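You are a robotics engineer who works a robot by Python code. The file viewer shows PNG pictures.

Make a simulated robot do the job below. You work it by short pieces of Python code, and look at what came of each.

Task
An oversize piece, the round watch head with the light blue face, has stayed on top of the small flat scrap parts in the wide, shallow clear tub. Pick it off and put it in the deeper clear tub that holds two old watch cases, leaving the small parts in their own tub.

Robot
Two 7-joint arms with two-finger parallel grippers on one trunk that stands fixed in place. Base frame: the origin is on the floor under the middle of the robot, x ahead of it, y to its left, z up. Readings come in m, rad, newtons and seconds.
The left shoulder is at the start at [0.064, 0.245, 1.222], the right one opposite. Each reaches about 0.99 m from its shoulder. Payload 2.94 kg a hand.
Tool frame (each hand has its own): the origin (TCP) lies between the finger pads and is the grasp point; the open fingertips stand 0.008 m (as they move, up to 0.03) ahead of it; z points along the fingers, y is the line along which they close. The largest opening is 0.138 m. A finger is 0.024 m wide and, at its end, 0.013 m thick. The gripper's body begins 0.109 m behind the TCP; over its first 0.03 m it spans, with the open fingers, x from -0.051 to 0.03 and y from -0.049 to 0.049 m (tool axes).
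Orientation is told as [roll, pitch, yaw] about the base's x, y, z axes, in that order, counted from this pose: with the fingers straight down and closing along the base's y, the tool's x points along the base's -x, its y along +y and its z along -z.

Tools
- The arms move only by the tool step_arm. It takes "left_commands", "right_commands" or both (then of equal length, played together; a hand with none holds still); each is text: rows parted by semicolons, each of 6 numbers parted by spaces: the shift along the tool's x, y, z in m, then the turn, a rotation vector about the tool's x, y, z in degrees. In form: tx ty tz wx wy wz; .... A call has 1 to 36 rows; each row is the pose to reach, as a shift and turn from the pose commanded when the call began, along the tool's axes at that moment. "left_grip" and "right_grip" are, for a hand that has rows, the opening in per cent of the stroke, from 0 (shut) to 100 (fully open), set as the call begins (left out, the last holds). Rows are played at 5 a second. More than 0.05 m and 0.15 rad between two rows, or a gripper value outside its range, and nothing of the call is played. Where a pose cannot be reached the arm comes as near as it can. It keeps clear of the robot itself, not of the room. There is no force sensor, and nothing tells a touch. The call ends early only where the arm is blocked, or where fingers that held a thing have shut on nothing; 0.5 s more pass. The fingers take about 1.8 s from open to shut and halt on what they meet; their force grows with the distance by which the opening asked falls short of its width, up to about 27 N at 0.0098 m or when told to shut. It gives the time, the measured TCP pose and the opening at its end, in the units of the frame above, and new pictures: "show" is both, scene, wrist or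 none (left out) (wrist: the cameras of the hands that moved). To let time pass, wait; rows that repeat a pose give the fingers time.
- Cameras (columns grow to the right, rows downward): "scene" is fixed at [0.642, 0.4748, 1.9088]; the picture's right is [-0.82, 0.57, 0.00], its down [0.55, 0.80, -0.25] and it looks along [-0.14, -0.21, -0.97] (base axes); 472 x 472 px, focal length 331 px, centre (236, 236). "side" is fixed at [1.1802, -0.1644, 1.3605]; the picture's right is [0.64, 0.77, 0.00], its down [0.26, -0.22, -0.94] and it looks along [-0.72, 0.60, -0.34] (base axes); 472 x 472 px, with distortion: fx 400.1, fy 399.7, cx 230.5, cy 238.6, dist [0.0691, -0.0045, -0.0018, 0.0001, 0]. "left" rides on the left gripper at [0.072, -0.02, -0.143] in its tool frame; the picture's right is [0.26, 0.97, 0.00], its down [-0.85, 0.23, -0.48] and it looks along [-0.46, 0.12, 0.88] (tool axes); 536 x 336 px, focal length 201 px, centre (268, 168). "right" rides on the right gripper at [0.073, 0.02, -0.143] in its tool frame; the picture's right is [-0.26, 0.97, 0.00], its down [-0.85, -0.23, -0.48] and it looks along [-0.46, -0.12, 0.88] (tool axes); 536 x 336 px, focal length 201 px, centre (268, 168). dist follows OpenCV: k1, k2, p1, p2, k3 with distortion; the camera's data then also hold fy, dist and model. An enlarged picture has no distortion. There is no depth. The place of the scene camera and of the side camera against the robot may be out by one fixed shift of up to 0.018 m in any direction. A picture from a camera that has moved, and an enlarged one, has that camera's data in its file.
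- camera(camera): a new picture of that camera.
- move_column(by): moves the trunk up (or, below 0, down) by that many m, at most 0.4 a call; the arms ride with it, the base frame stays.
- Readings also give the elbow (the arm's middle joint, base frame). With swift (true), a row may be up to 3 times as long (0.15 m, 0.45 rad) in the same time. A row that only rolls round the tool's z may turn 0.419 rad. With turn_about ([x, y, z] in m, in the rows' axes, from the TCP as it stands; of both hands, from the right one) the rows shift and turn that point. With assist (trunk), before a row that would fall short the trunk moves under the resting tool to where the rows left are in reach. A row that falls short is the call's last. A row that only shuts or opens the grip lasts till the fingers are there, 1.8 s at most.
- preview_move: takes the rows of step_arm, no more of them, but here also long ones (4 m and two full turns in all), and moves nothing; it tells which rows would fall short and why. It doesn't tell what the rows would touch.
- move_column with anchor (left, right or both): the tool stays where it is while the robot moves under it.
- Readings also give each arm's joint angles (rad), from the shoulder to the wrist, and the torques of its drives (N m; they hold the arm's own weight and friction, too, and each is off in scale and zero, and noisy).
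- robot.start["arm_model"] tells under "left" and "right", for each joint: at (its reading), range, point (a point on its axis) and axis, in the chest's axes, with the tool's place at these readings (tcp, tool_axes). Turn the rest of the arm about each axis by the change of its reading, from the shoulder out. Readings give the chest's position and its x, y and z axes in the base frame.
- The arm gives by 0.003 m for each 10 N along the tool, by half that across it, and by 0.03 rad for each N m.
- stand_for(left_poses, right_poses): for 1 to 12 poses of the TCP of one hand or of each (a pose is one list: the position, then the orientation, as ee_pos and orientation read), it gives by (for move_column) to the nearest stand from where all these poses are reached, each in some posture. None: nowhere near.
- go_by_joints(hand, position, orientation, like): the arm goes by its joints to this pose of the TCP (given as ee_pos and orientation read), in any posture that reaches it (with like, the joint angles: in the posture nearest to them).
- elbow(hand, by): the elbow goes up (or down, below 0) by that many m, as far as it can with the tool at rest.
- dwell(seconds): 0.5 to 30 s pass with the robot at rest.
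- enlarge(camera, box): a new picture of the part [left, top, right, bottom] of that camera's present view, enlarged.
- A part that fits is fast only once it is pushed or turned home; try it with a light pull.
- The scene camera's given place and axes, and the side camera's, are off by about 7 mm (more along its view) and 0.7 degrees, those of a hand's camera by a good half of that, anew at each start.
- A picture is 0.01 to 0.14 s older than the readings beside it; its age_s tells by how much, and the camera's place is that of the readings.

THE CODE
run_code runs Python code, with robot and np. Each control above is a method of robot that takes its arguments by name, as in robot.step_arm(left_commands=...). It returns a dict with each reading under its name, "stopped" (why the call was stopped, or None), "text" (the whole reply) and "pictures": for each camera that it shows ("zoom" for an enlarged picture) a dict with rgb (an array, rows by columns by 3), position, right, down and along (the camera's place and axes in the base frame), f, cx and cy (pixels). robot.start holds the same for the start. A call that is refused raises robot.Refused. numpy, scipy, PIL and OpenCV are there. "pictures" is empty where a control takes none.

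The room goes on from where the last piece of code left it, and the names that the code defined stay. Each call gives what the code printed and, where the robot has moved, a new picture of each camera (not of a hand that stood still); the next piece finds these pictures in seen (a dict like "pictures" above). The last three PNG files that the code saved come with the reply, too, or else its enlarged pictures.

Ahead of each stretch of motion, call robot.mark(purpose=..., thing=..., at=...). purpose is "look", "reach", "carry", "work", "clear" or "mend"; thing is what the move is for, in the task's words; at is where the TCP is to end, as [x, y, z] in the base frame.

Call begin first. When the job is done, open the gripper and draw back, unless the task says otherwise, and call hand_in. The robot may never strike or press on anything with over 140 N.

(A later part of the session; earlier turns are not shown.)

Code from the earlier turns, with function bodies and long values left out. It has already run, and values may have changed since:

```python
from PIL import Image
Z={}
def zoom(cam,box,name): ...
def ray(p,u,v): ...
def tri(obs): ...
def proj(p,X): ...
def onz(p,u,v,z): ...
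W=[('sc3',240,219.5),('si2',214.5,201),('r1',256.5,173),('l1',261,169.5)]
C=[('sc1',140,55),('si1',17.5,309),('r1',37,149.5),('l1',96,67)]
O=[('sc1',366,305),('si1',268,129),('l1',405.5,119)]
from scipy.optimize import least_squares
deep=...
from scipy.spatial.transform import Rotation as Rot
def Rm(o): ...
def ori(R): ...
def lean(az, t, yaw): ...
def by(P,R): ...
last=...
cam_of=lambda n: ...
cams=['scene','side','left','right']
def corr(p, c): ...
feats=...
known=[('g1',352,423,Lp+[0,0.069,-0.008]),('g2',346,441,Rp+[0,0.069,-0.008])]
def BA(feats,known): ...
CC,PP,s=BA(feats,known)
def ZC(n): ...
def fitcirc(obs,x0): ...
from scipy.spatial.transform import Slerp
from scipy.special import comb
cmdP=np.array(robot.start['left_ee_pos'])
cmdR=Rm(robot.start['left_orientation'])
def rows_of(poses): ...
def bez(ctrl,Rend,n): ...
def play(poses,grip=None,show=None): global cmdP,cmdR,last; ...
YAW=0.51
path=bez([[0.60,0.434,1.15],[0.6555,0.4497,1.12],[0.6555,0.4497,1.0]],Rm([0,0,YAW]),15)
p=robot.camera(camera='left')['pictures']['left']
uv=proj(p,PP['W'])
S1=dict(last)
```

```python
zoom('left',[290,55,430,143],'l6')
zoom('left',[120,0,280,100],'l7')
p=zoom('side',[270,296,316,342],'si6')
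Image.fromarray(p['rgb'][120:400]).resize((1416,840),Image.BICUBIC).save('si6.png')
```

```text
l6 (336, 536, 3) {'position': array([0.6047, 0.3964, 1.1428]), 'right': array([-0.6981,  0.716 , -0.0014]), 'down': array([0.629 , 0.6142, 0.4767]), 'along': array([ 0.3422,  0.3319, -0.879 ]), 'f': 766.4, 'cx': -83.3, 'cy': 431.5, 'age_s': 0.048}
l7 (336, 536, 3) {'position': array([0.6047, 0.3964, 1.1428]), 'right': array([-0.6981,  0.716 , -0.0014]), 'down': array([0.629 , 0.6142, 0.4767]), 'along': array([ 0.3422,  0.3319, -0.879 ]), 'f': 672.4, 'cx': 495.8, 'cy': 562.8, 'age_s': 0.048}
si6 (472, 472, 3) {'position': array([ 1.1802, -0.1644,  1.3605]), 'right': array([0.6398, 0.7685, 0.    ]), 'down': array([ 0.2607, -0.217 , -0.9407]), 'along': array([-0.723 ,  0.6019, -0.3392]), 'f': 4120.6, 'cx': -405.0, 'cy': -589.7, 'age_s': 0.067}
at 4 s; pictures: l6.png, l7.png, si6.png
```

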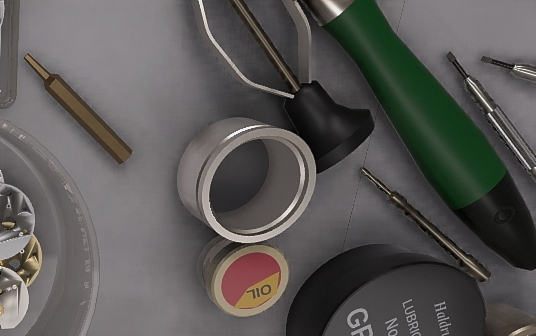

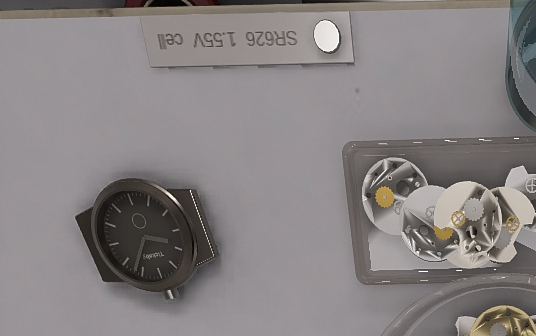

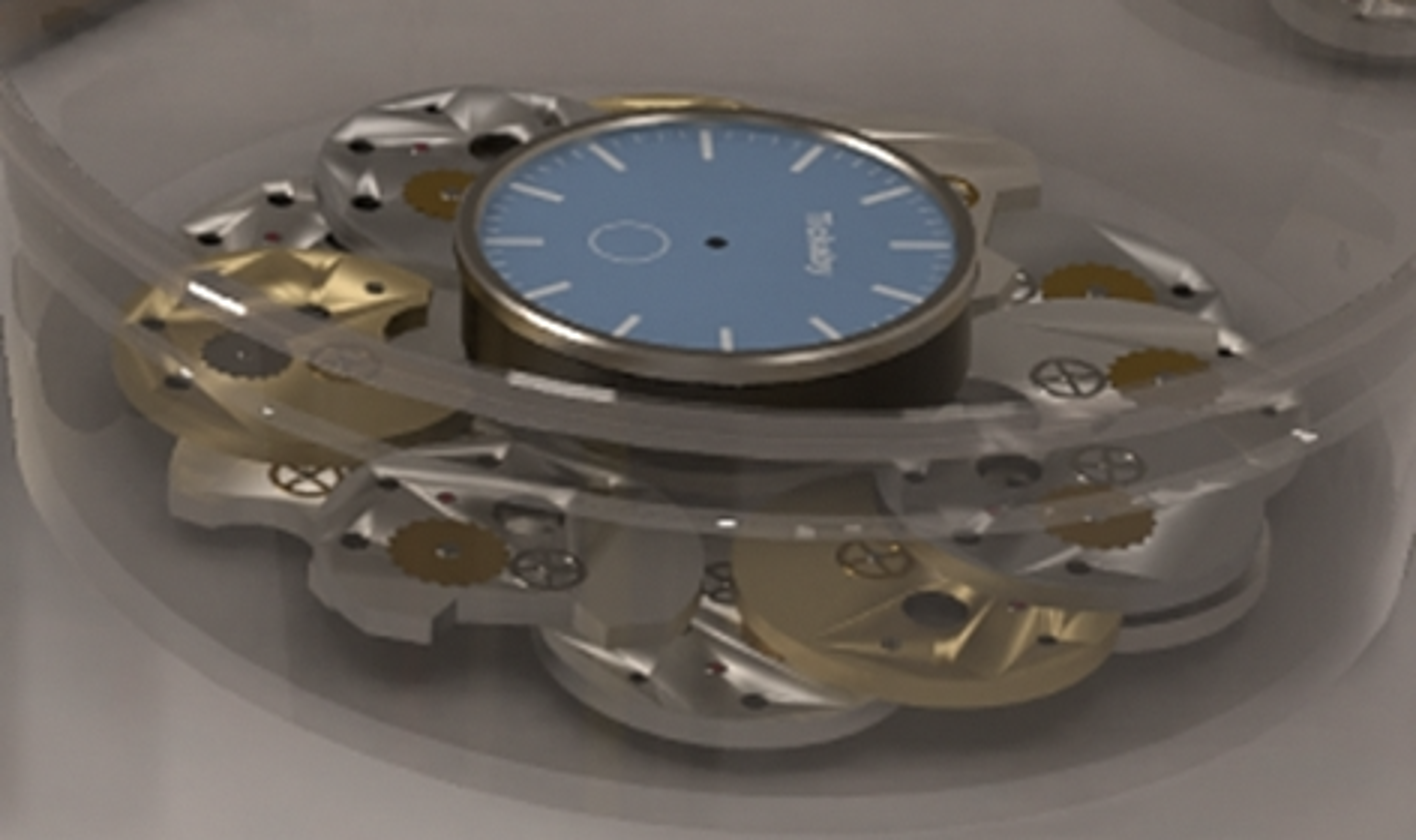

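```python
feats['W']=W+[('l3',272.7,191.7)]
feats['C']=C+[('l7',326.5,36)]
feats['O']=O+[('l6',251.5,280.5)]
feats['w2']=feats['w2'][:3]+[('l7',144,238)]
feats['punch']=feats['punch'][:3]+[('l6',27,55)]
feats['ring']=feats['ring'][:3]+[('l6',257,184)]
feats.update({'gTop':[('si6',81,238.3),('l3',262,62),('sc3',252,108)],
'gLU':[('si6',149.7,304),('l3',174,115),('sc3',163,139)],
'gLL':[('si6',364.3,292.3),('l3',204,270),('sc3',156,294)],
'gB':[('si6',387.7,245.7),('l3',276,287),('sc3',223.5,330)],
'gRU':[('si6',150.7,185),('l3',349,118),('sc3',320,173.5)],
'gL':[('si6',291.3,306),('l3',188,217),('sc3',153,239)]})
CC,PP,s=BA(feats,known)
P1=np.array(S1['left_ee_pos']);R1=Rm(S1['left_orientation'])
def tool_on_y(p,u_,v,y,P,R):
    o,d=ray(p,u_,v);o=R.T@(o-P);d=R.T@d
    return (o+d*(y-o[1])/d[1]).round(4)
w=S1['left_width']
for nm,p in (('raw',Z['l4']),('corr',ZC('l4'))):
    print(nm,tool_on_y(p,164,50,-w/2,P1,R1),tool_on_y(p,383,105,w/2,P1,R1),tool_on_y(p,353,187,w/2,P1,R1))
print('side',tool_on_y(ZC('si5'),122,336,-w/2-0.010,P1,R1),tool_on_y(ZC('si5'),238,347,-w/2-0.010,P1,R1),tool_on_y(ZC('si5'),292,229,w/2,P1,R1))
deep2=deep+[('l5',[(125,230),(268,113),(413,218),(270,323)])]
print(fitcirc(deep2,[0.8,0.6,0.92,0.055]))
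```

```text
cost 41.57535959942127 max 2.673325356893912
scene [-0.0051  0.0053  0.0022 -0.0049 -0.0036  0.0008]
side [ 0.0064  0.0157  0.0047  0.0008 -0.0076  0.0017]
left [-0.0011 -0.0045 -0.0016 -0.0081 -0.      0.0025]
right [-0.001   0.0016 -0.0065 -0.002  -0.0022  0.0026]
W [0.6588 0.4532 0.8722] [0.0014 0.0009 0.0018]
B [0.5621 0.3838 0.9932] [0.0013 0.0009 0.0014]
C [0.609  0.3202 0.8598] [0.0015 0.0009 0.0017]
O [0.5804 0.5361 0.879 ] [0.0012 0.001  0.0018]
cA [0.8152 0.5905 0.8666] [0.0015 0.0012 0.0022]
cB [0.7806 0.6148 0.8672] [0.0014 0.0012 0.0022]
w2 [0.704  0.3088 0.8654] [0.0016 0.0009 0.0018]
punch [0.5863 0.4282 0.8586] [0.0014 0.001  0.0017]
ring [0.561  0.5077 0.8835] [0.0012 0.001  0.0017]
gr [0.5571 0.5901 0.8845] [0.0013 0.0011 0.0019]
gTop [0.6365 0.4271 0.8623] [0.0014 0.0009 0.0018]
gLU [0.6647 0.4192 0.8622] [0.0014 0.0009 0.0018]
gLL [0.6927 0.4568 0.8637] [0.0014 0.0009 0.0019]
gB [0.6817 0.4774 0.862 ] [0.0014 0.001  0.0019]
gRU [0.6303 0.4558 0.8622] [0.0013 0.0009 0.0018]
gL [0.6844 0.4425 0.8619] [0.0014 0.0009 0.0018]
raw [ 0.0314 -0.0266 -0.0374] [0.0028 0.0266 0.0395] [-0.0224  0.0266  0.0396]
corr [ 0.0491 -0.0266 -0.074 ] [0.003  0.0266 0.0466] [-0.0234  0.0266  0.0467]
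side [ 0.0095 -0.0366  0.0364] [-0.0167 -0.0366  0.0345] [-0.0155  0.0266  0.0333]
(array([0.7973, 0.6015, 0.9144, 0.0555]), array([-0.0012, -0.0003, -0.0008, -0.0016, -0.0003, -0.0004, -0.0019,
       -0.0016, -0.0003, -0.0017, -0.0004, -0.0004, -0.002 , -0.0014,
        0.0045, -0.0006,  0.0049, -0.0002,  0.0031, -0.0013,  0.0037]))
at 4 s; pictures: none, as the robot has not moved
```

```python
p=zoom('left',[190,120,280,176],'l8');Image.fromarray(p['rgb']).resize((1072,672),Image.BICUBIC).point(lambda v:255*(v/255)**0.6).save('l8.png')
p=zoom('left',[260,140,350,196],'l9');Image.fromarray(p['rgb']).resize((1072,672),Image.BICUBIC).point(lambda v:255*(v/255)**0.6).save('l9.png')
Image.fromarray(Z['si5']['rgb']).resize((944,944),Image.BICUBIC).point(lambda v:255*(v/255)**0.6).save('si5.png')
for n in ['l8','l9','si5']:
    for sy in (-1,1):
        for sx in (1,-1):
            X=P1+R1@[sx*0.011,sy*w/2,0.029]
            print(n,sx,sy,(2*proj(Z[n],X)).round(0),(2*proj(ZC(n),X)).round(0))
```

```text
l8 (336, 536, 3) {'position': array([0.6047, 0.3964, 1.1428]), 'right': array([-0.6981,  0.716 , -0.0014]), 'down': array([0.629 , 0.6142, 0.4767]), 'along': array([ 0.3422,  0.3319, -0.879 ]), 'f': 1195.4, 'cx': 464.5, 'cy': 287.1, 'age_s': 0.048}
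l9 (336, 536, 3) {'position': array([0.6047, 0.3964, 1.1428]), 'right': array([-0.6981,  0.716 , -0.0014]), 'down': array([0.629 , 0.6142, 0.4767]), 'along': array([ 0.3422,  0.3319, -0.879 ]), 'f': 1195.4, 'cx': 47.6, 'cy': 168.0, 'age_s': 0.048}
l8 1 -1 [642. 141.] [657. 185.]
l8 -1 -1 [584. 401.] [600. 440.]
l8 1 1 [1315.  314.] [1325.  353.]
l8 -1 1 [1225.  556.] [1236.  591.]
l9 1 -1 [-192.  -98.] [-177.  -53.]
l9 -1 -1 [-249.  162.] [-233.  202.]
l9 1 1 [481.  75.] [491. 115.]
l9 -1 1 [391. 318.] [402. 353.]
si5 1 -1 [246. 703.] [255. 574.]
si5 -1 -1 [437. 734.] [447. 604.]
si5 1 1 [353. 516.] [365. 392.]
si5 -1 1 [534. 544.] [548. 419.]
at 4 s; pictures: l8.png, l9.png, si5.png
```

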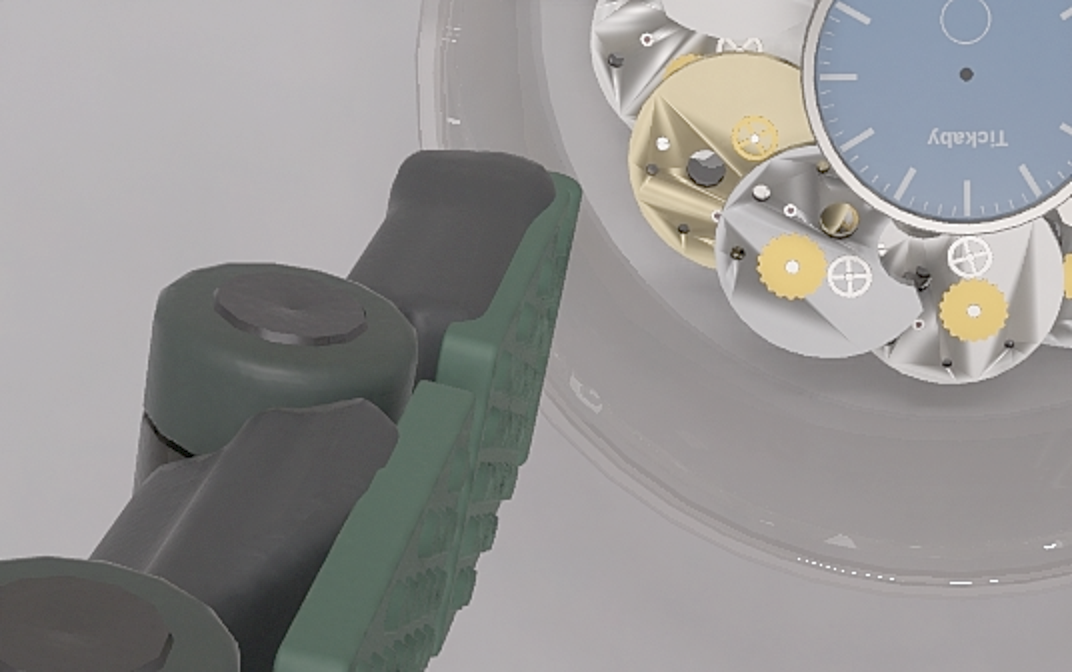

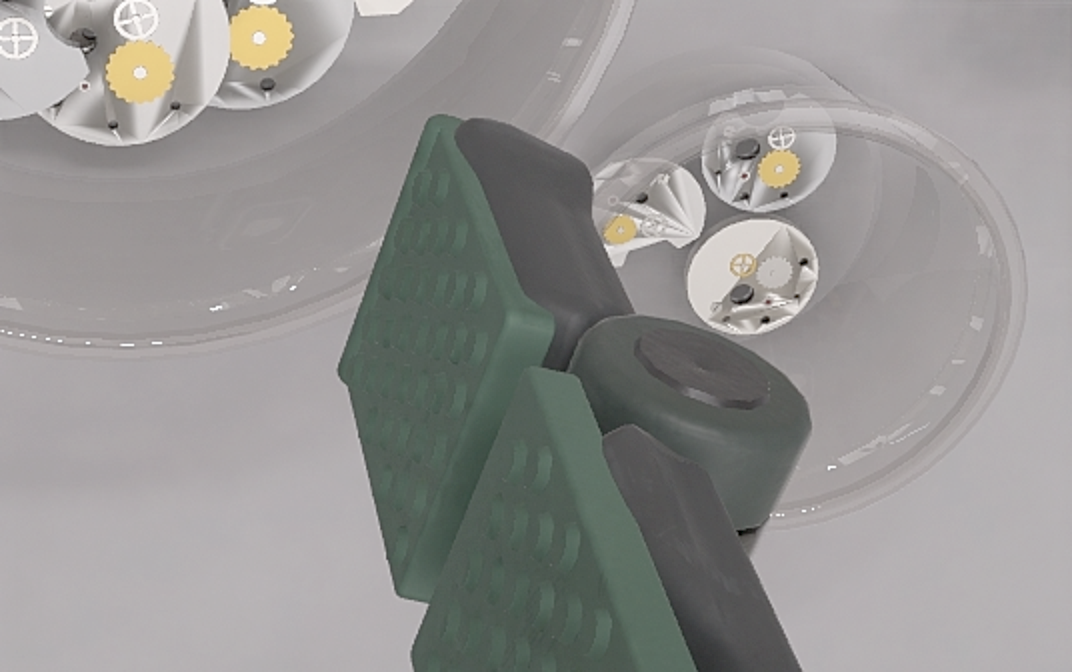

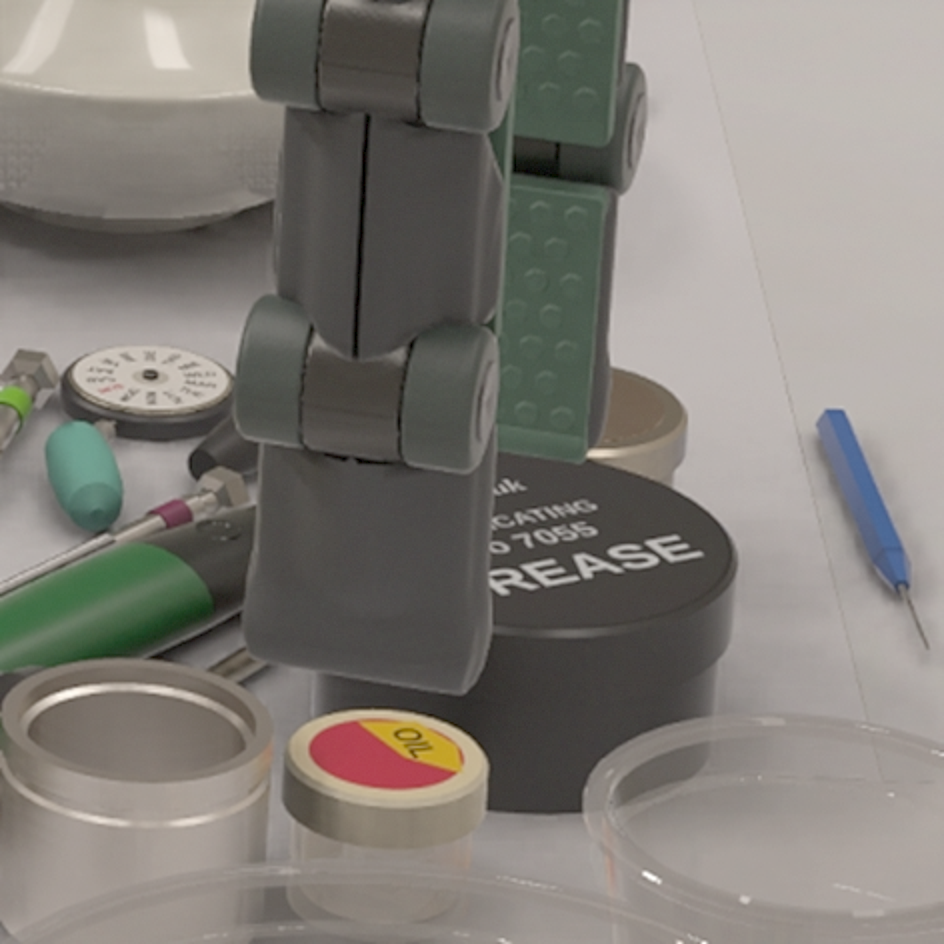

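```python
stands={0:(np.array(robot.start['left_ee_pos']),Rm(robot.start['left_orientation']),0.1381),1:(P1,R1,w)}
stand_of={n:1 for n in ['l3','l4','l5','l6','l7','l8','l9']};stand_of.update(l1=0,l2=0)
# (picture,u,v,stand,sx,sy)
tips=[('l8',292,89,1,1,-1),('l9',215.5,56,1,1,1),('l9',167.5,188.5,1,-1,1),('si5',293,232,1,-1,1),
      ('g1',340,420,0,1,1),('g1',364,427,0,-1,1)]
def BA2(verbose=True):
    global CC,PP,ST,ZT,HW,camf
    names=list(feats);ks=list(stands);n0=27+6*len(ks)+3
    x0=np.concatenate([np.zeros(n0-3),[0.0115,0.029,0]]+[tri(feats[k])[0] for k in names])
    def unpack(x):
        c={k:x[6*i:6*i+6] for i,k in enumerate(cams)}
        st={}
        for i,k in enumerate(ks):
            e=x[27+6*i:33+6*i];D=Rot.from_rotvec(e[3:]).as_matrix()
            st[k]=(stands[k][0]+e[:3],D@stands[k][1],D)
        def cam(n):
            q=corr(Z[n],c[cam_of(n)])
            if n in stand_of:
                k=stand_of[n];P,R,D=st[k]
                q['position']=P+D@(q['position']-stands[k][0])
                for a in('right','down','along'): q[a]=D@q[a]
            return q
        return c,st,cam
    def res(x):
        c,st,cam=unpack(x);sh_=x[24:27];r=[];hw,zt,dw=x[n0-3:n0]
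        cache={}
        def cm(n):
            if n not in cache: cache[n]=cam(n)
            return cache[n]
        for k in cams:
            p=robot.start['pictures'][k];A=np.stack([p['right'],p['down'],p['along']],1)
            if k in('scene','side'): r+=list((c[k][:3]-A.T@sh_)/[.0035,.0035,.006])+list(c[k][3:]/0.007)
            else: r+=list(c[k][:3]/[.002,.002,.0035])+list(c[k][3:]/0.005)
        r+=list(sh_/0.009)
        for i in range(len(ks)): r+=list(x[27+6*i:33+6*i]/np.array([.0005]*3+[.002]*3))
        r+=[(hw-0.0115)/0.001,(zt-0.029)/0.002,dw/0.001]
        for i,k in enumerate(names):
            X=x[n0+3*i:n0+3+3*i]
            for n,u_,v in feats[k]: r+=list((proj(cm(n),X)-[u_,v])/1.0)
        for n,u_,v,X in known[1:]: r+=list((proj(cm(n),X)-[u_,v])/3.0)
        for n,u_,v,k,sx,sy in tips:
            P,R,_=st[k];X=P+R@[sx*hw,sy*(stands[k][2]+dw)/2,zt if k else 0.008]
            r+=list((proj(cm(n),X)-[u_,v])/1.5)
        return np.array(r)
    s=least_squares(res,x0,x_scale=0.002,loss='soft_l1',f_scale=2)
    CC,ST,camf=unpack(s.x);HW,ZT,dw=s.x[n0-3:n0]
    PP={k:s.x[n0+3*i:n0+3+3*i] for i,k in enumerate(names)}
    print('cost',s.cost,'max',abs(s.fun).max(),np.argmax(abs(s.fun)),len(s.fun),'hw,zt,dw',HW,ZT,dw)
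    for k in cams: print(k,CC[k].round(4))
    for i,k in enumerate(ks): print('stand',k,s.x[27+6*i:33+6*i].round(4))
    for k in names: print(k,PP[k].round(4))
    print('tip res',s.fun[-2*len(tips)-2:].round(1))
BA2()
ZC=lambda n: camf(n)
print(fitcirc([deep2[0],deep2[1],deep2[3]],[0.8,0.6,0.92,0.055]))
```

```text
cost 44.082663233506054 max 3.2010692707867747 83 168 hw,zt,dw 0.012413237266420702 0.030764096354452333 0.0011659035975336441
scene [ 0.0007  0.0043  0.0072 -0.0056 -0.0034  0.003 ]
side [ 0.003   0.0143  0.0146  0.0019 -0.0055  0.0004]
left [ 0.0047 -0.0053 -0.0021 -0.0046 -0.0022  0.0039]
right [-0.0004 -0.0005 -0.0103  0.0017 -0.002   0.0013]
stand 0 [-0.     -0.0004  0.0001 -0.0002 -0.002  -0.0003]
stand 1 [-0.      0.     -0.0001 -0.0003  0.0005 -0.0013]
W [0.6532 0.4552 0.874 ]
B [0.557  0.3864 0.9944]
C [0.6035 0.323  0.8613]
O [0.5757 0.5376 0.8808]
cA [0.809  0.5912 0.869 ]
cB [0.7746 0.6156 0.8695]
w2 [0.6978 0.3116 0.867 ]
punch [0.5811 0.4306 0.8604]
ring [0.5564 0.5094 0.8854]
gr [0.5523 0.5914 0.8865]
gTop [0.631  0.4293 0.8641]
gLU [0.659  0.4214 0.864 ]
gLL [0.6869 0.4586 0.8655]
gB [0.676  0.4792 0.864 ]
gRU [0.6249 0.4578 0.8641]
gL [0.6786 0.4445 0.8637]
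tip res [-1.9 -0.   0.3  0.5  0.  -0.4  0.2 -0.3  0.2 -0.3 -1.   1.1  0.1 -0.5]
(array([0.7909, 0.6019, 0.9161, 0.0546]), array([-0.0006, -0.0002, -0.0004, -0.0006,  0.0006, -0.0002, -0.0016,
       -0.0015,  0.0007, -0.0007, -0.    , -0.0003, -0.0005,  0.0002,
        0.0041, -0.0013,  0.0023]))
at 4 s; pictures: none, as the robot has not moved
```

```python
robot.mark(purpose="reach",thing="round watch head with the light blue face",at=[0.6532,0.4552,0.898])
path=bez([[0.6525,0.4555,0.935]],Rm([0,0,YAW]),5)
pv=robot.preview_move(left_commands=rows_of(path))['text'];print(pv)
if 'every row' in pv:
    play(path)
    last=robot.move_column(by=-0.26,anchor='left');print(last['stopped']);print(last['text'])
```

```text
every row is in reach
None
t: 5.0
left_ee_pos: [0.6532, 0.4539, 0.9338]
left_orientation: [0.001, 0.0, 0.509]
left_width: 0.0532
left_joint angles: [1.173, 1.164, -1.026, 1.038, -1.618, 1.543, -2.524]
left_joint torques: [26.97, 19.57, 10.53, 0.39, 1.46, -0.15, 0.0]
left_elbow: [0.3117, 0.525, 1.2004]
right_ee_pos: [0.5097, 0.0049, 1.2267]
right_orientation: [0.0, 0.003, -0.001]
right_width: 0.1381
right_joint angles: [1.916, 0.684, -1.155, 1.349, -1.253, 1.857, -1.993]
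right_joint torques: [26.52, 11.52, 9.25, -5.43, 0.88, -0.14, 0.1]
right_elbow: [0.4086, -0.3068, 1.3784]
left joints allow a turn about the tool's z of: [0.349, -5.411]
trunk travel left (down, up): [-0.383, 0.351]
chest position: [0.0244, -0.0007, 1.2129]
chest axes: [[0.9979, 0.0, -0.0655], [0.0, 1.0, -0.0003], [0.0655, 0.0003, 0.9979]]
None
t: 9.6
left_ee_pos: [0.653, 0.4542, 0.9342]
left_orientation: [-0.001, -0.002, 0.509]
left_width: 0.0532
left_joint angles: [1.676, 1.473, -0.846, 1.239, -1.527, 2.016, -2.428]
left_joint torques: [22.57, 13.77, 10.21, -0.21, 1.31, 0.04, 0.0]
left_elbow: [0.3558, 0.5478, 1.0395]
right_ee_pos: [0.51, 0.0052, 0.9686]
right_orientation: [0.002, 0.001, -0.001]
right_width: 0.1381
right_joint angles: [2.032, 0.702, -0.888, 1.613, -1.293, 2.011, -1.674]
right_joint torques: [24.29, 9.45, 9.6, -4.18, 0.76, -0.12, 0.14]
right_elbow: [0.513, -0.3073, 1.0683]
trunk travel left (down, up): [-0.123, 0.611]
chest position: [0.1116, 0.001, 0.952]
chest axes: [[0.9517, -0.0001, -0.307], [0.0, 1.0, -0.0003], [0.307, 0.0003, 0.9517]]
at 10 s; pictures: scene, right, left, side
```

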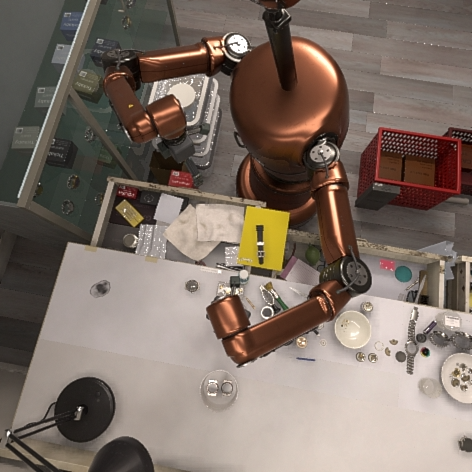

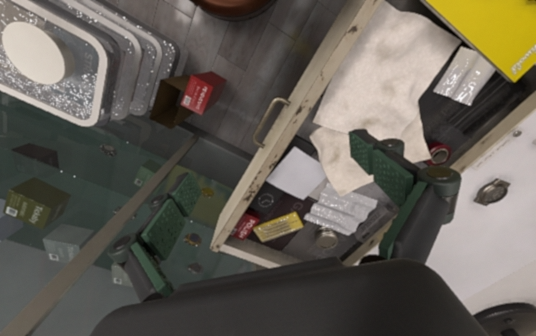

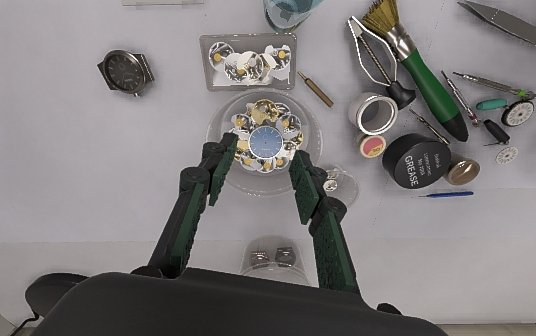

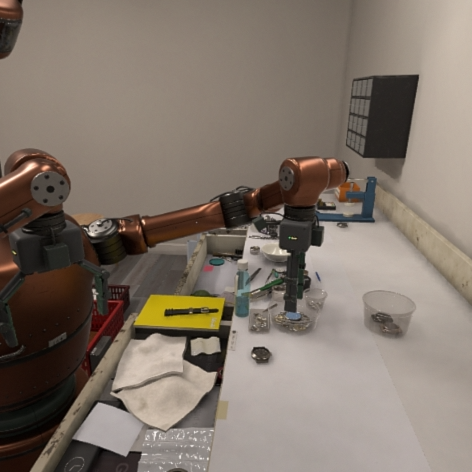

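```python
S2=dict(last)
def big(n,k=2,g=0.75):
    im=Image.fromarray(Z[n]['rgb']);im.resize((im.width*k,im.height*k),Image.BICUBIC).point(lambda v:255*(v/255)**g).save(n+'.png')
zoom('left',[204,98,332,178],'l10');big('l10')
zoom('side',[268,286,320,338],'si7');big('si7')
zoom('left',[226,228,322,288],'l11');big('l11')
```

```text
l10 (336, 536, 3) {'position': array([0.6001, 0.4026, 1.078 ]), 'right': array([-0.6991,  0.715 , -0.0024]), 'down': array([0.6284, 0.616 , 0.4752]), 'along': array([ 0.3411,  0.3307, -0.8799]), 'f': 840.5, 'cx': 268.0, 'cy': 293.6, 'age_s': 0.04}
si7 (472, 472, 3) {'position': array([ 1.1802, -0.1644,  1.3605]), 'right': array([0.6398, 0.7685, 0.    ]), 'down': array([ 0.2607, -0.217 , -0.9407]), 'along': array([-0.723 ,  0.6019, -0.3392]), 'f': 3638.8, 'cx': -339.2, 'cy': -430.0, 'age_s': 0.093}
l11 (336, 536, 3) {'position': array([0.6001, 0.4026, 1.078 ]), 'right': array([-0.6991,  0.715 , -0.0024]), 'down': array([0.6284, 0.616 , 0.4752]), 'along': array([ 0.3411,  0.3307, -0.8799]), 'f': 1120.7, 'cx': 234.5, 'cy': -334.5, 'age_s': 0.04}
at 10 s; pictures: l10.png, si7.png, l11.png
```

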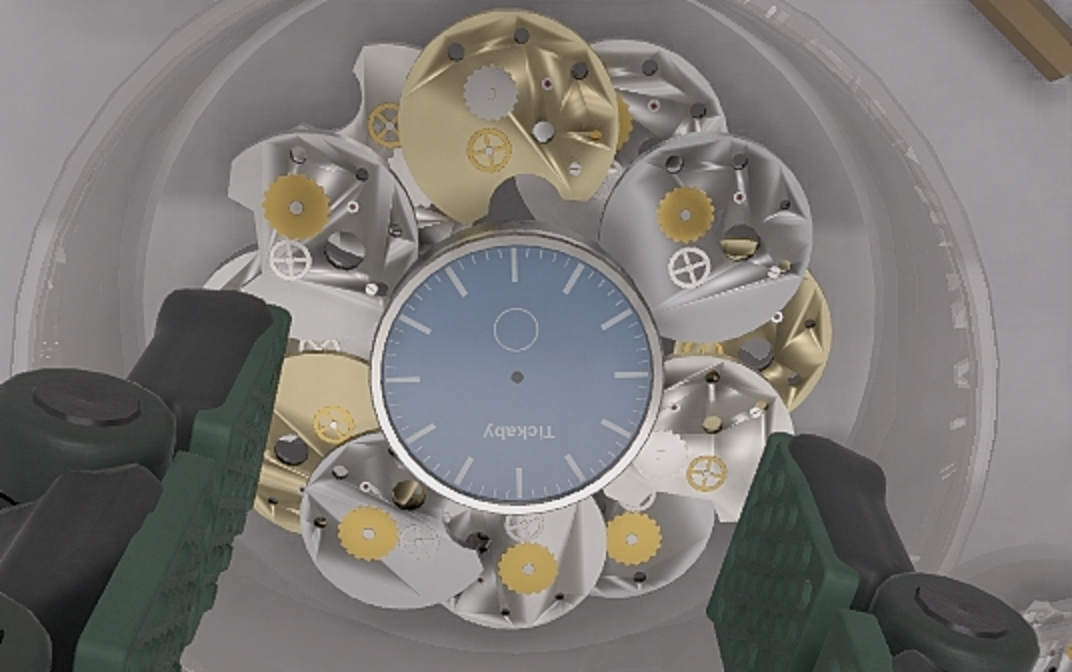

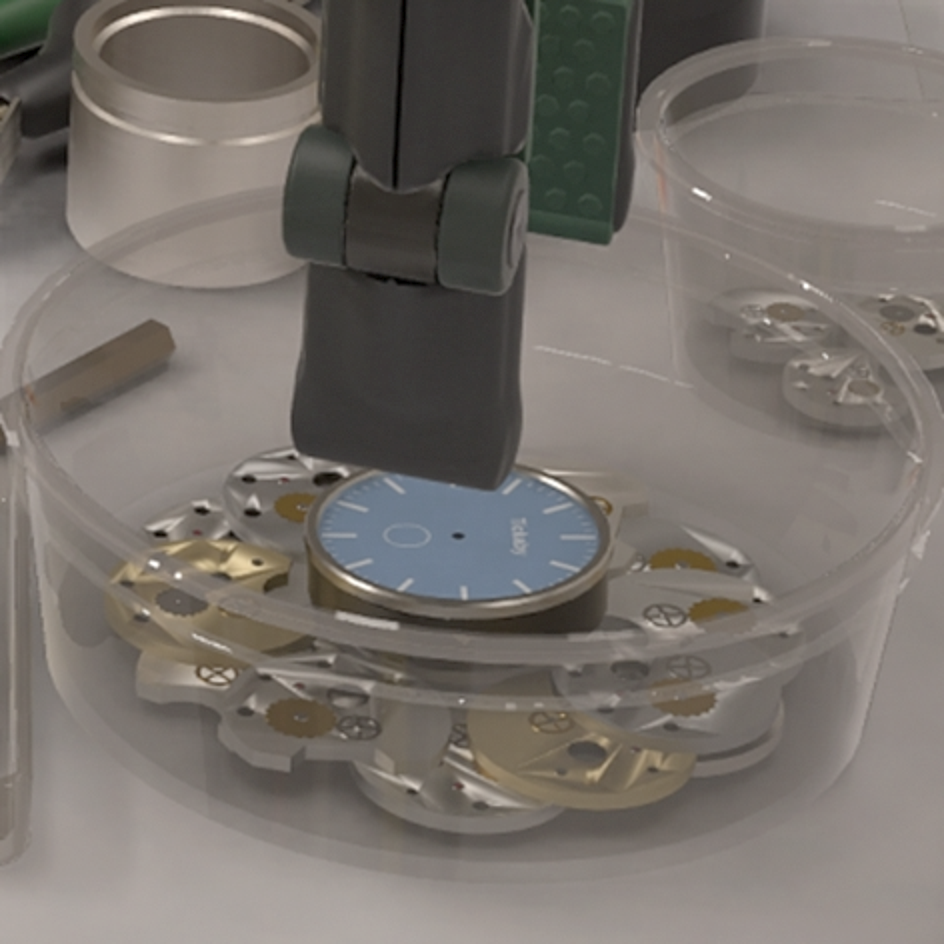

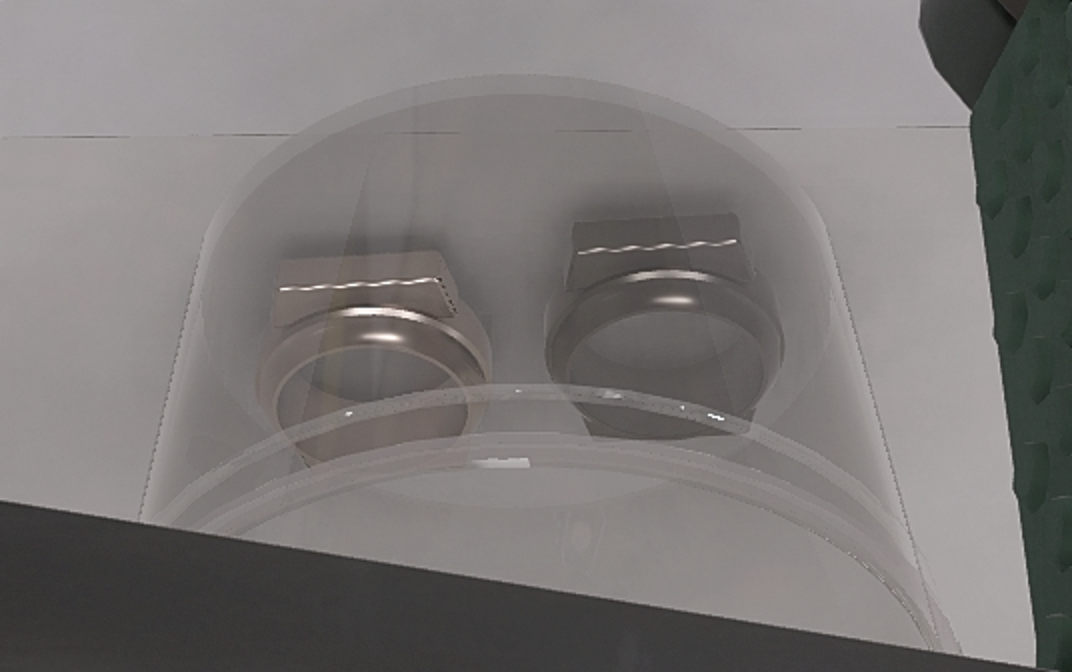

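```python
P2=np.array(S2['left_ee_pos']);R2=Rm(S2['left_orientation'])
stands[2]=(P2,R2,S2['left_width']);stand_of.update(l10=2,l11=2)
feats['W']+= [('l10',258.5,188.7),('si7',229,268)]
feats['gTop']+=[('l10',245.7,46.5)];feats['gLU']+=[('l10',148,103.7)];feats['gLL']+=[('l10',184,267)]
feats['gB']+=[('l10',264,284.5)];feats['gRU']+=[('l10',342.7,107.3)];feats['gL']+=[('l10',167,212.3)]
feats['gRL']=[('l10',353,236),('si7',299.5,253),('sc3',312,297),('l3',358.5,241)]
tips+=[('l10',146,155,2,1,-1),('l10',386,216,2,1,1),('l10',352.5,308,2,-1,1),('si7',305,123,2,-1,1)]
BA2()
Pq,Rq,_=ST[2]
print('W in tool',(Rq.T@(PP['W']-Pq)).round(4))
print(fitcirc([deep2[0],deep2[1],deep2[3]],[0.8,0.6,0.92,0.055]))
print(fitcirc([('l10',[(185,188),(332,188),(259,257.5),(258,115)]),('si7',[(152,268),(306,268),(229,307)])],[0.65,0.45,0.87,0.02]))
```

```text
cost 58.30318800813667 max 3.267761618658426 93 206 hw,zt,dw 0.012345970769901054 0.030895672374426995 0.0011764751980434152
scene [ 0.0005  0.0042  0.0072 -0.0057 -0.0027  0.0031]
side [ 0.0034  0.0141  0.0145  0.0016 -0.0061  0.0007]
left [ 0.0042 -0.0054 -0.0018 -0.0042 -0.0007  0.0045]
right [-0.0003 -0.0006 -0.0102  0.0021 -0.002   0.0011]
stand 0 [-0.     -0.0004  0.0001 -0.0004 -0.002  -0.0001]
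stand 1 [-0.0003  0.0002 -0.0002  0.      0.0012 -0.0014]
stand 2 [ 0.0003 -0.0002  0.      0.0001 -0.0003 -0.0001]
W [0.6529 0.4554 0.8736]
B [0.5568 0.3865 0.9942]
C [0.6032 0.3232 0.861 ]
O [0.5754 0.5378 0.8806]
cA [0.8088 0.5914 0.8686]
cB [0.7744 0.6158 0.8691]
w2 [0.6975 0.3118 0.8666]
punch [0.5809 0.4307 0.8601]
ring [0.5561 0.5096 0.8852]
gr [0.552  0.5915 0.8862]
gTop [0.6307 0.4295 0.8638]
gLU [0.6588 0.4215 0.8637]
gLL [0.6867 0.4588 0.8653]
gB [0.6758 0.4794 0.8637]
gRU [0.6246 0.458  0.8637]
gL [0.6783 0.4447 0.8634]
gRL [0.6479 0.487  0.8635]
tip res [-1.9  0.   1.4  0.9  1.3 -0.   1.5 -0.4  0.  -0.7 -0.8  1.1  0.1 -0.5
 -1.6 -0.2 -2.3 -0.9 -2.2 -0.4  0.6  0. ]
W in tool [-0.0002  0.0014  0.0606]
(array([0.7907, 0.602 , 0.9158, 0.0546]), array([-0.0005, -0.0003, -0.0004, -0.0005,  0.0007, -0.0003, -0.0016,
       -0.0015,  0.0007, -0.0006, -0.0001, -0.0003, -0.0005,  0.0002,
        0.0042, -0.0013,  0.0021]))
(array([0.6528, 0.4553, 0.874 , 0.0192]), array([-0.0003, -0.0003,  0.0004,  0.0003, -0.    , -0.0002,  0.    ]))
at 10 s; pictures: none, as the robot has not moved
```

```python
G=np.array([0.6522,0.4565,0.8987]);Rg=Rm([0,0,YAW])
T=np.array([0.7907,0.602]);u=np.array([np.cos(YAW),np.sin(YAW),0])
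sv=(cmdP,cmdR)
for th in [12,15,18,21]:
    Rl=lean(YAW,np.radians(th),YAW)
    Wb=np.r_[T,0.8745]+0.007*u
    Pp=Wb-0.034*Rl[:,2]; Pa=Pp-0.068*Rl[:,2]
    cmdP,cmdR=G,Rg
    c=bez([G+[0,0,0.085],G+[0.01,0.01,0.085],Pa],Rl,14)
    cmdP,cmdR=Pa,Rl
    d=bez([Pp],Rl,5)
    cmdP,cmdR=sv
    print(th,Pp.round(4),Pa.round(4),robot.preview_move(left_commands=rows_of([(G,Rg)]+c+d))['text'])
```

```text
12 [0.7906 0.602  0.9078] [0.7783 0.5951 0.9743] left hand would fall short: row 15, 16 (row 15: joint 7 at its end (1 is at the shoulder); short by 0.005 m and 0.0 rad; another posture of the arm reaches the last pose; with assist the robot looks for a place from which the rows are in reach)
15 [0.7891 0.6011 0.9073] [0.7738 0.5925 0.973 ] every row is in reach
18 [0.7876 0.6003 0.9068] [0.7693 0.59   0.9715] every row is in reach
21 [0.7862 0.5995 0.9062] [0.7649 0.5876 0.9697] every row is in reach
at 10 s; pictures: scene, side
```

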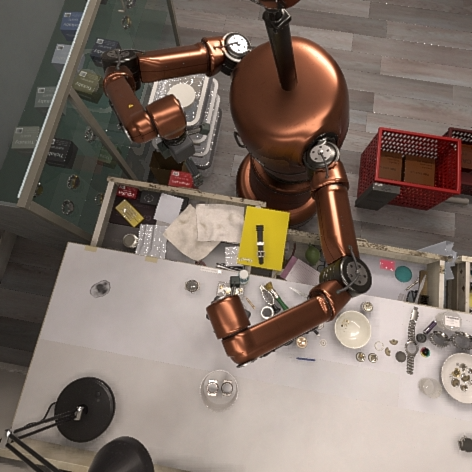

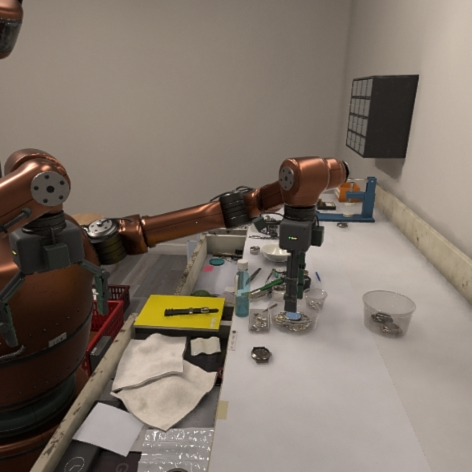

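```python
robot.mark(purpose="reach",thing="round watch head with the light blue face",at=G.tolist())
play(bez([G],Rg,5))
S3=dict(last)
zoom('left',[204,112,332,192],'l12');big('l12')
zoom('side',[268,286,320,338],'si8');big('si8')
```

```text
None
t: 10.9
left_ee_pos: [0.6535, 0.4561, 0.8988]
left_orientation: [0.001, 0.0, 0.511]
left_width: 0.0532
left_joint angles: [1.658, 1.517, -0.949, 1.297, -1.466, 1.906, -2.416]
left_joint torques: [21.18, 14.1, 10.69, -0.21, 1.49, -0.15, -0.03]
left_elbow: [0.3458, 0.5608, 1.0394]
right_ee_pos: [0.5107, 0.0055, 0.967]
right_orientation: [0.0, 0.003, -0.001]
right_width: 0.1381
right_joint angles: [2.033, 0.7, -0.888, 1.611, -1.292, 2.014, -1.672]
right_joint torques: [24.13, 9.95, 9.33, -4.39, 0.92, -0.07, 0.09]
right_elbow: [0.5137, -0.3066, 1.0679]
left joints allow a turn about the tool's z of: [0.524, -5.411]
trunk travel left (down, up): [-0.123, 0.611]
chest position: [0.1109, 0.0009, 0.9522]
chest axes: [[0.9513, -0.0001, -0.3081], [0.0, 1.0, -0.0004], [0.3081, 0.0004, 0.9513]]
l12 (336, 536, 3) {'position': array([0.6005, 0.4043, 1.0407]), 'right': array([-0.6997,  0.7144,  0.0019]), 'down': array([0.6289, 0.6147, 0.476 ]), 'along': array([ 0.3389,  0.3342, -0.8794]), 'f': 840.5, 'cx': 268.0, 'cy': 235.0, 'age_s': 0.039}
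si8 (472, 472, 3) {'position': array([ 1.1802, -0.1644,  1.3605]), 'right': array([0.6398, 0.7685, 0.    ]), 'down': array([ 0.2607, -0.217 , -0.9407]), 'along': array([-0.723 ,  0.6019, -0.3392]), 'f': 3638.8, 'cx': -339.2, 'cy': -430.0, 'age_s': 0.059}
at 11 s; pictures: scene, left, side, l12.png, si8.png
```

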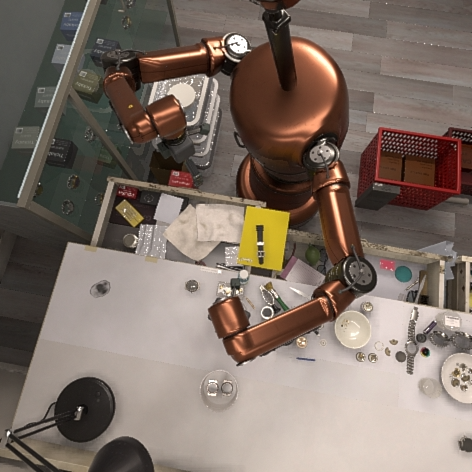

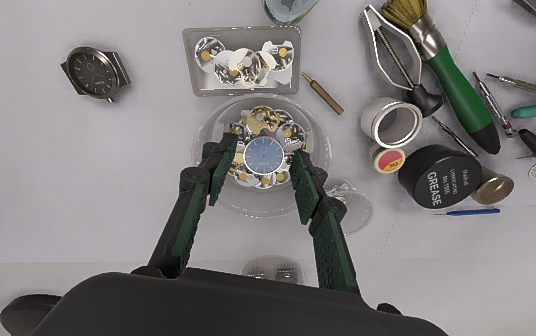

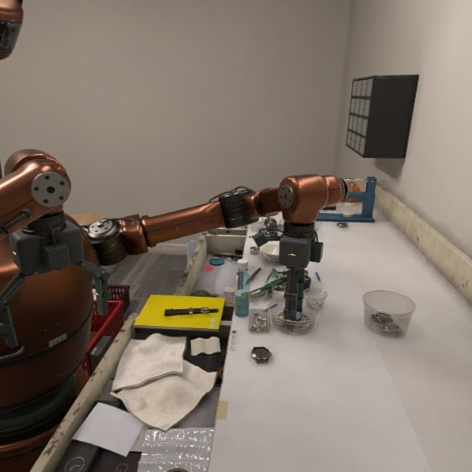

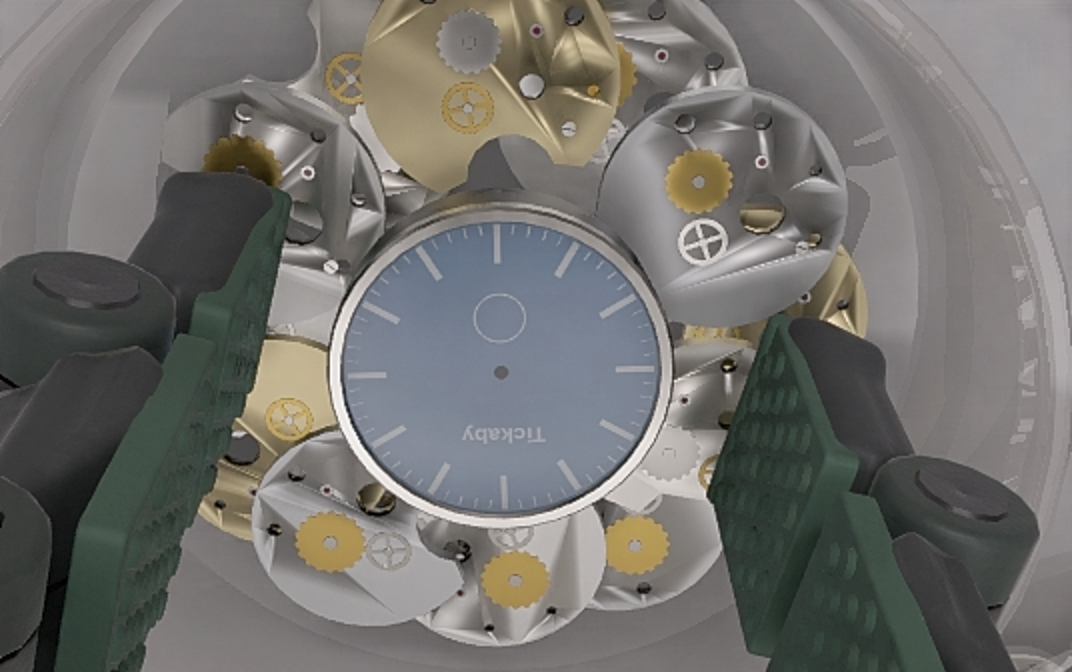

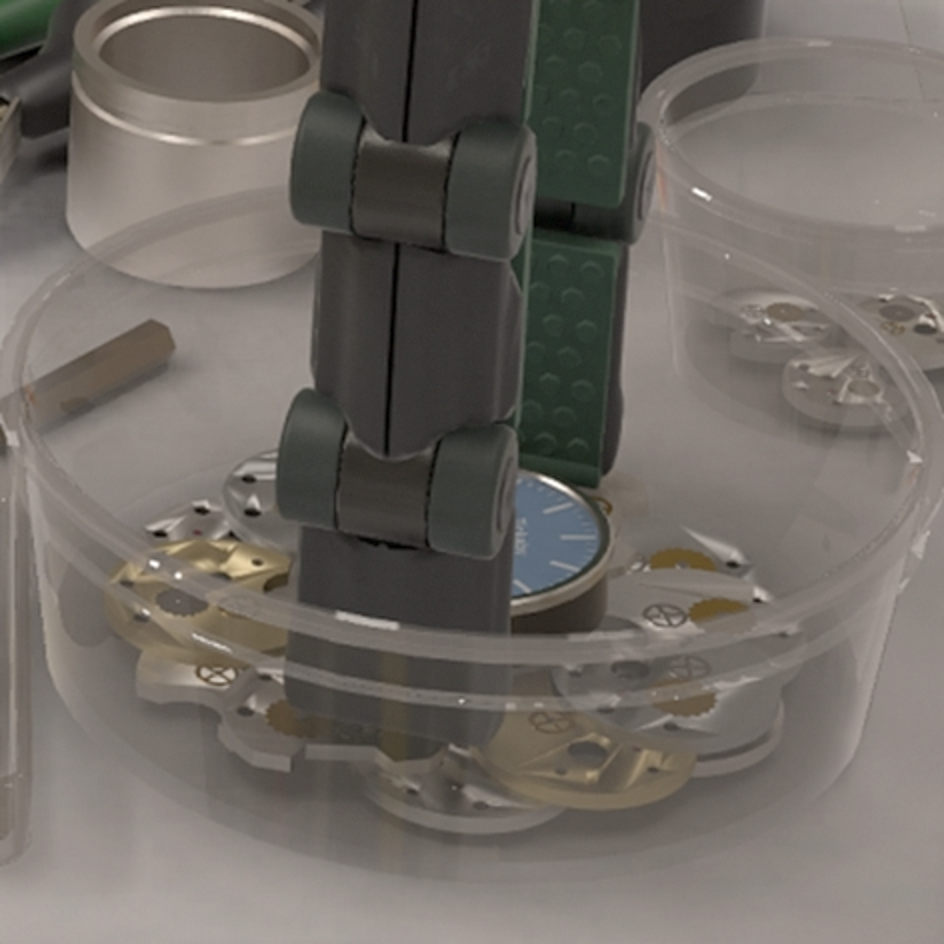

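```python
stands[3]=(np.array(S3['left_ee_pos']),Rm(S3['left_orientation']),S3['left_width']);stand_of.update(l12=3)
feats['W']+= [('l12',250.5,186.3)]
feats['gTop']+=[('l12',234.5,21.3)];feats['gLL']+=[('l12',165.3,271.3)]
feats['gB']+=[('l12',257.7,290.2)];feats['gRU']+=[('l12',349.3,91)];feats['gL']+=[('l12',144.5,210)]
tips+=[('l12',146,96.3,3,1,-1),('l12',386,157.3,3,1,1),('l12',352.5,249.3,3,-1,1),('si8',300,244.5,3,-1,1)]
BA2()
Pq,Rq,_=ST[3]
for k in ['W','gLU','gLL','gRL','gRU']: print(k,'in tool',(Rq.T@(PP[k]-Pq)).round(4))
Z['a']=camf('l12');Z['b']=camf('si8')
print('tip',tri([('a',352.5,249.3),('b',300,244.5)]))
```

```text
cost 74.87497006825421 max 3.4029379943863014 208 232 hw,zt,dw 0.012300223725378544 0.030958600060886157 0.0013296221299529574
scene [ 0.      0.0038  0.0065 -0.0061 -0.0025  0.0028]
side [ 0.0029  0.0142  0.014   0.0016 -0.0055  0.0004]
left [ 0.0035 -0.0051 -0.0021 -0.0038  0.0004  0.0047]
right [-0.0004 -0.0005 -0.0101  0.002  -0.002   0.0012]
stand 0 [-0.0001 -0.0004  0.0001 -0.0005 -0.0022 -0.0001]
stand 1 [-0.0003  0.0004 -0.0003  0.0003  0.0014 -0.0015]
stand 2 [ 0.0002  0.0001 -0.0001  0.0003  0.     -0.0001]
stand 3 [ 0.0001 -0.0004  0.0003 -0.0002 -0.0002 -0.    ]
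W [0.6531 0.4554 0.8736]
B [0.5569 0.3864 0.9943]
C [0.6034 0.3231 0.8609]
O [0.5755 0.538  0.8806]
cA [0.8091 0.5916 0.8686]
cB [0.7746 0.616  0.8691]
w2 [0.6978 0.3118 0.8666]
punch [0.581  0.4308 0.8601]
ring [0.5562 0.5097 0.8852]
gr [0.5522 0.5917 0.8862]
gTop [0.631  0.4295 0.8638]
gLU [0.659  0.4215 0.8637]
gLL [0.6869 0.4588 0.8653]
gB [0.676  0.4794 0.8636]
gRU [0.6248 0.4581 0.8636]
gL [0.6786 0.4448 0.8634]
gRL [0.6481 0.4871 0.8635]
tip res [-1.7 -0.   3.2  0.3  3.2 -0.6  3.4 -1.3 -0.2 -0.6 -0.7  1.1  0.2 -0.5
 -0.3 -0.6 -1.  -1.3 -0.9 -1.1  0.2 -0.  -3.2  1.6 -2.3  0.8 -2.2  1.4
  1.3 -0.3]
W in tool [0.0006 0.     0.0255]
gLU in tool [ 0.012  -0.0324  0.0354]
gLL in tool [-0.0306 -0.0135  0.0338]
gRL in tool [-0.0106  0.0301  0.0356]
gRU in tool [0.024  0.0162 0.0354]
tip (array([0.6502, 0.4858, 0.8676]), [array([-0.    , -0.0001, -0.    ]), array([0.    , 0.0001, 0.    ])])
at 11 s; pictures: none, as the robot has not moved
```

```python
G2=G+[0,0,-0.001]
robot.mark(purpose="reach",thing="round watch head with the light blue face",at=G2.tolist())
play([(G2,Rg)]*2,grip=21)
S4=dict(last)
zoom('left',[204,112,332,192],'l13');big('l13')
zoom('side',[268,286,320,338],'si9');big('si9')
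```

```text
None
t: 11.6
left_ee_pos: [0.6541, 0.4542, 0.8968]
left_orientation: [0.001, 0.0, 0.509]
left_width: 0.0367
left_joint angles: [1.655, 1.517, -0.949, 1.3, -1.464, 1.902, -2.414]
left_joint torques: [21.01, 14.31, 10.69, -0.57, 1.46, -0.19, -0.02]
left_elbow: [0.3423, 0.5594, 1.039]
right_ee_pos: [0.5106, 0.0052, 0.9669]
right_orientation: [0.0, 0.003, -0.001]
right_width: 0.1381
right_joint angles: [2.033, 0.7, -0.887, 1.613, -1.292, 2.014, -1.672]
right_joint torques: [24.29, 10.19, 9.38, -4.48, 0.79, -0.13, 0.13]
right_elbow: [0.5137, -0.3066, 1.0679]
left joints allow a turn about the tool's z of: [0.524, -5.411]
trunk travel left (down, up): [-0.123, 0.611]
chest position: [0.1109, 0.0008, 0.9522]
chest axes: [[0.9513, -0.0001, -0.3081], [0.0, 1.0, -0.0003], [0.3081, 0.0003, 0.9513]]
l13 (336, 536, 3) {'position': array([0.5995, 0.4026, 1.0399]), 'right': array([-6.976e-01,  7.164e-01,  3.000e-04]), 'down': array([0.6301, 0.6134, 0.4761]), 'along': array([ 0.3409,  0.3323, -0.8794]), 'f': 840.5, 'cx': 268.0, 'cy': 235.0, 'age_s': 0.025}
si9 (472, 472, 3) {'position': array([ 1.1802, -0.1644,  1.3605]), 'right': array([0.6398, 0.7685, 0.    ]), 'down': array([ 0.2607, -0.217 , -0.9407]), 'along': array([-0.723 ,  0.6019, -0.3392]), 'f': 3638.8, 'cx': -339.2, 'cy': -430.0, 'age_s': 0.112}
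at 12 s; pictures: scene, left, side, l13.png, si9.png
```

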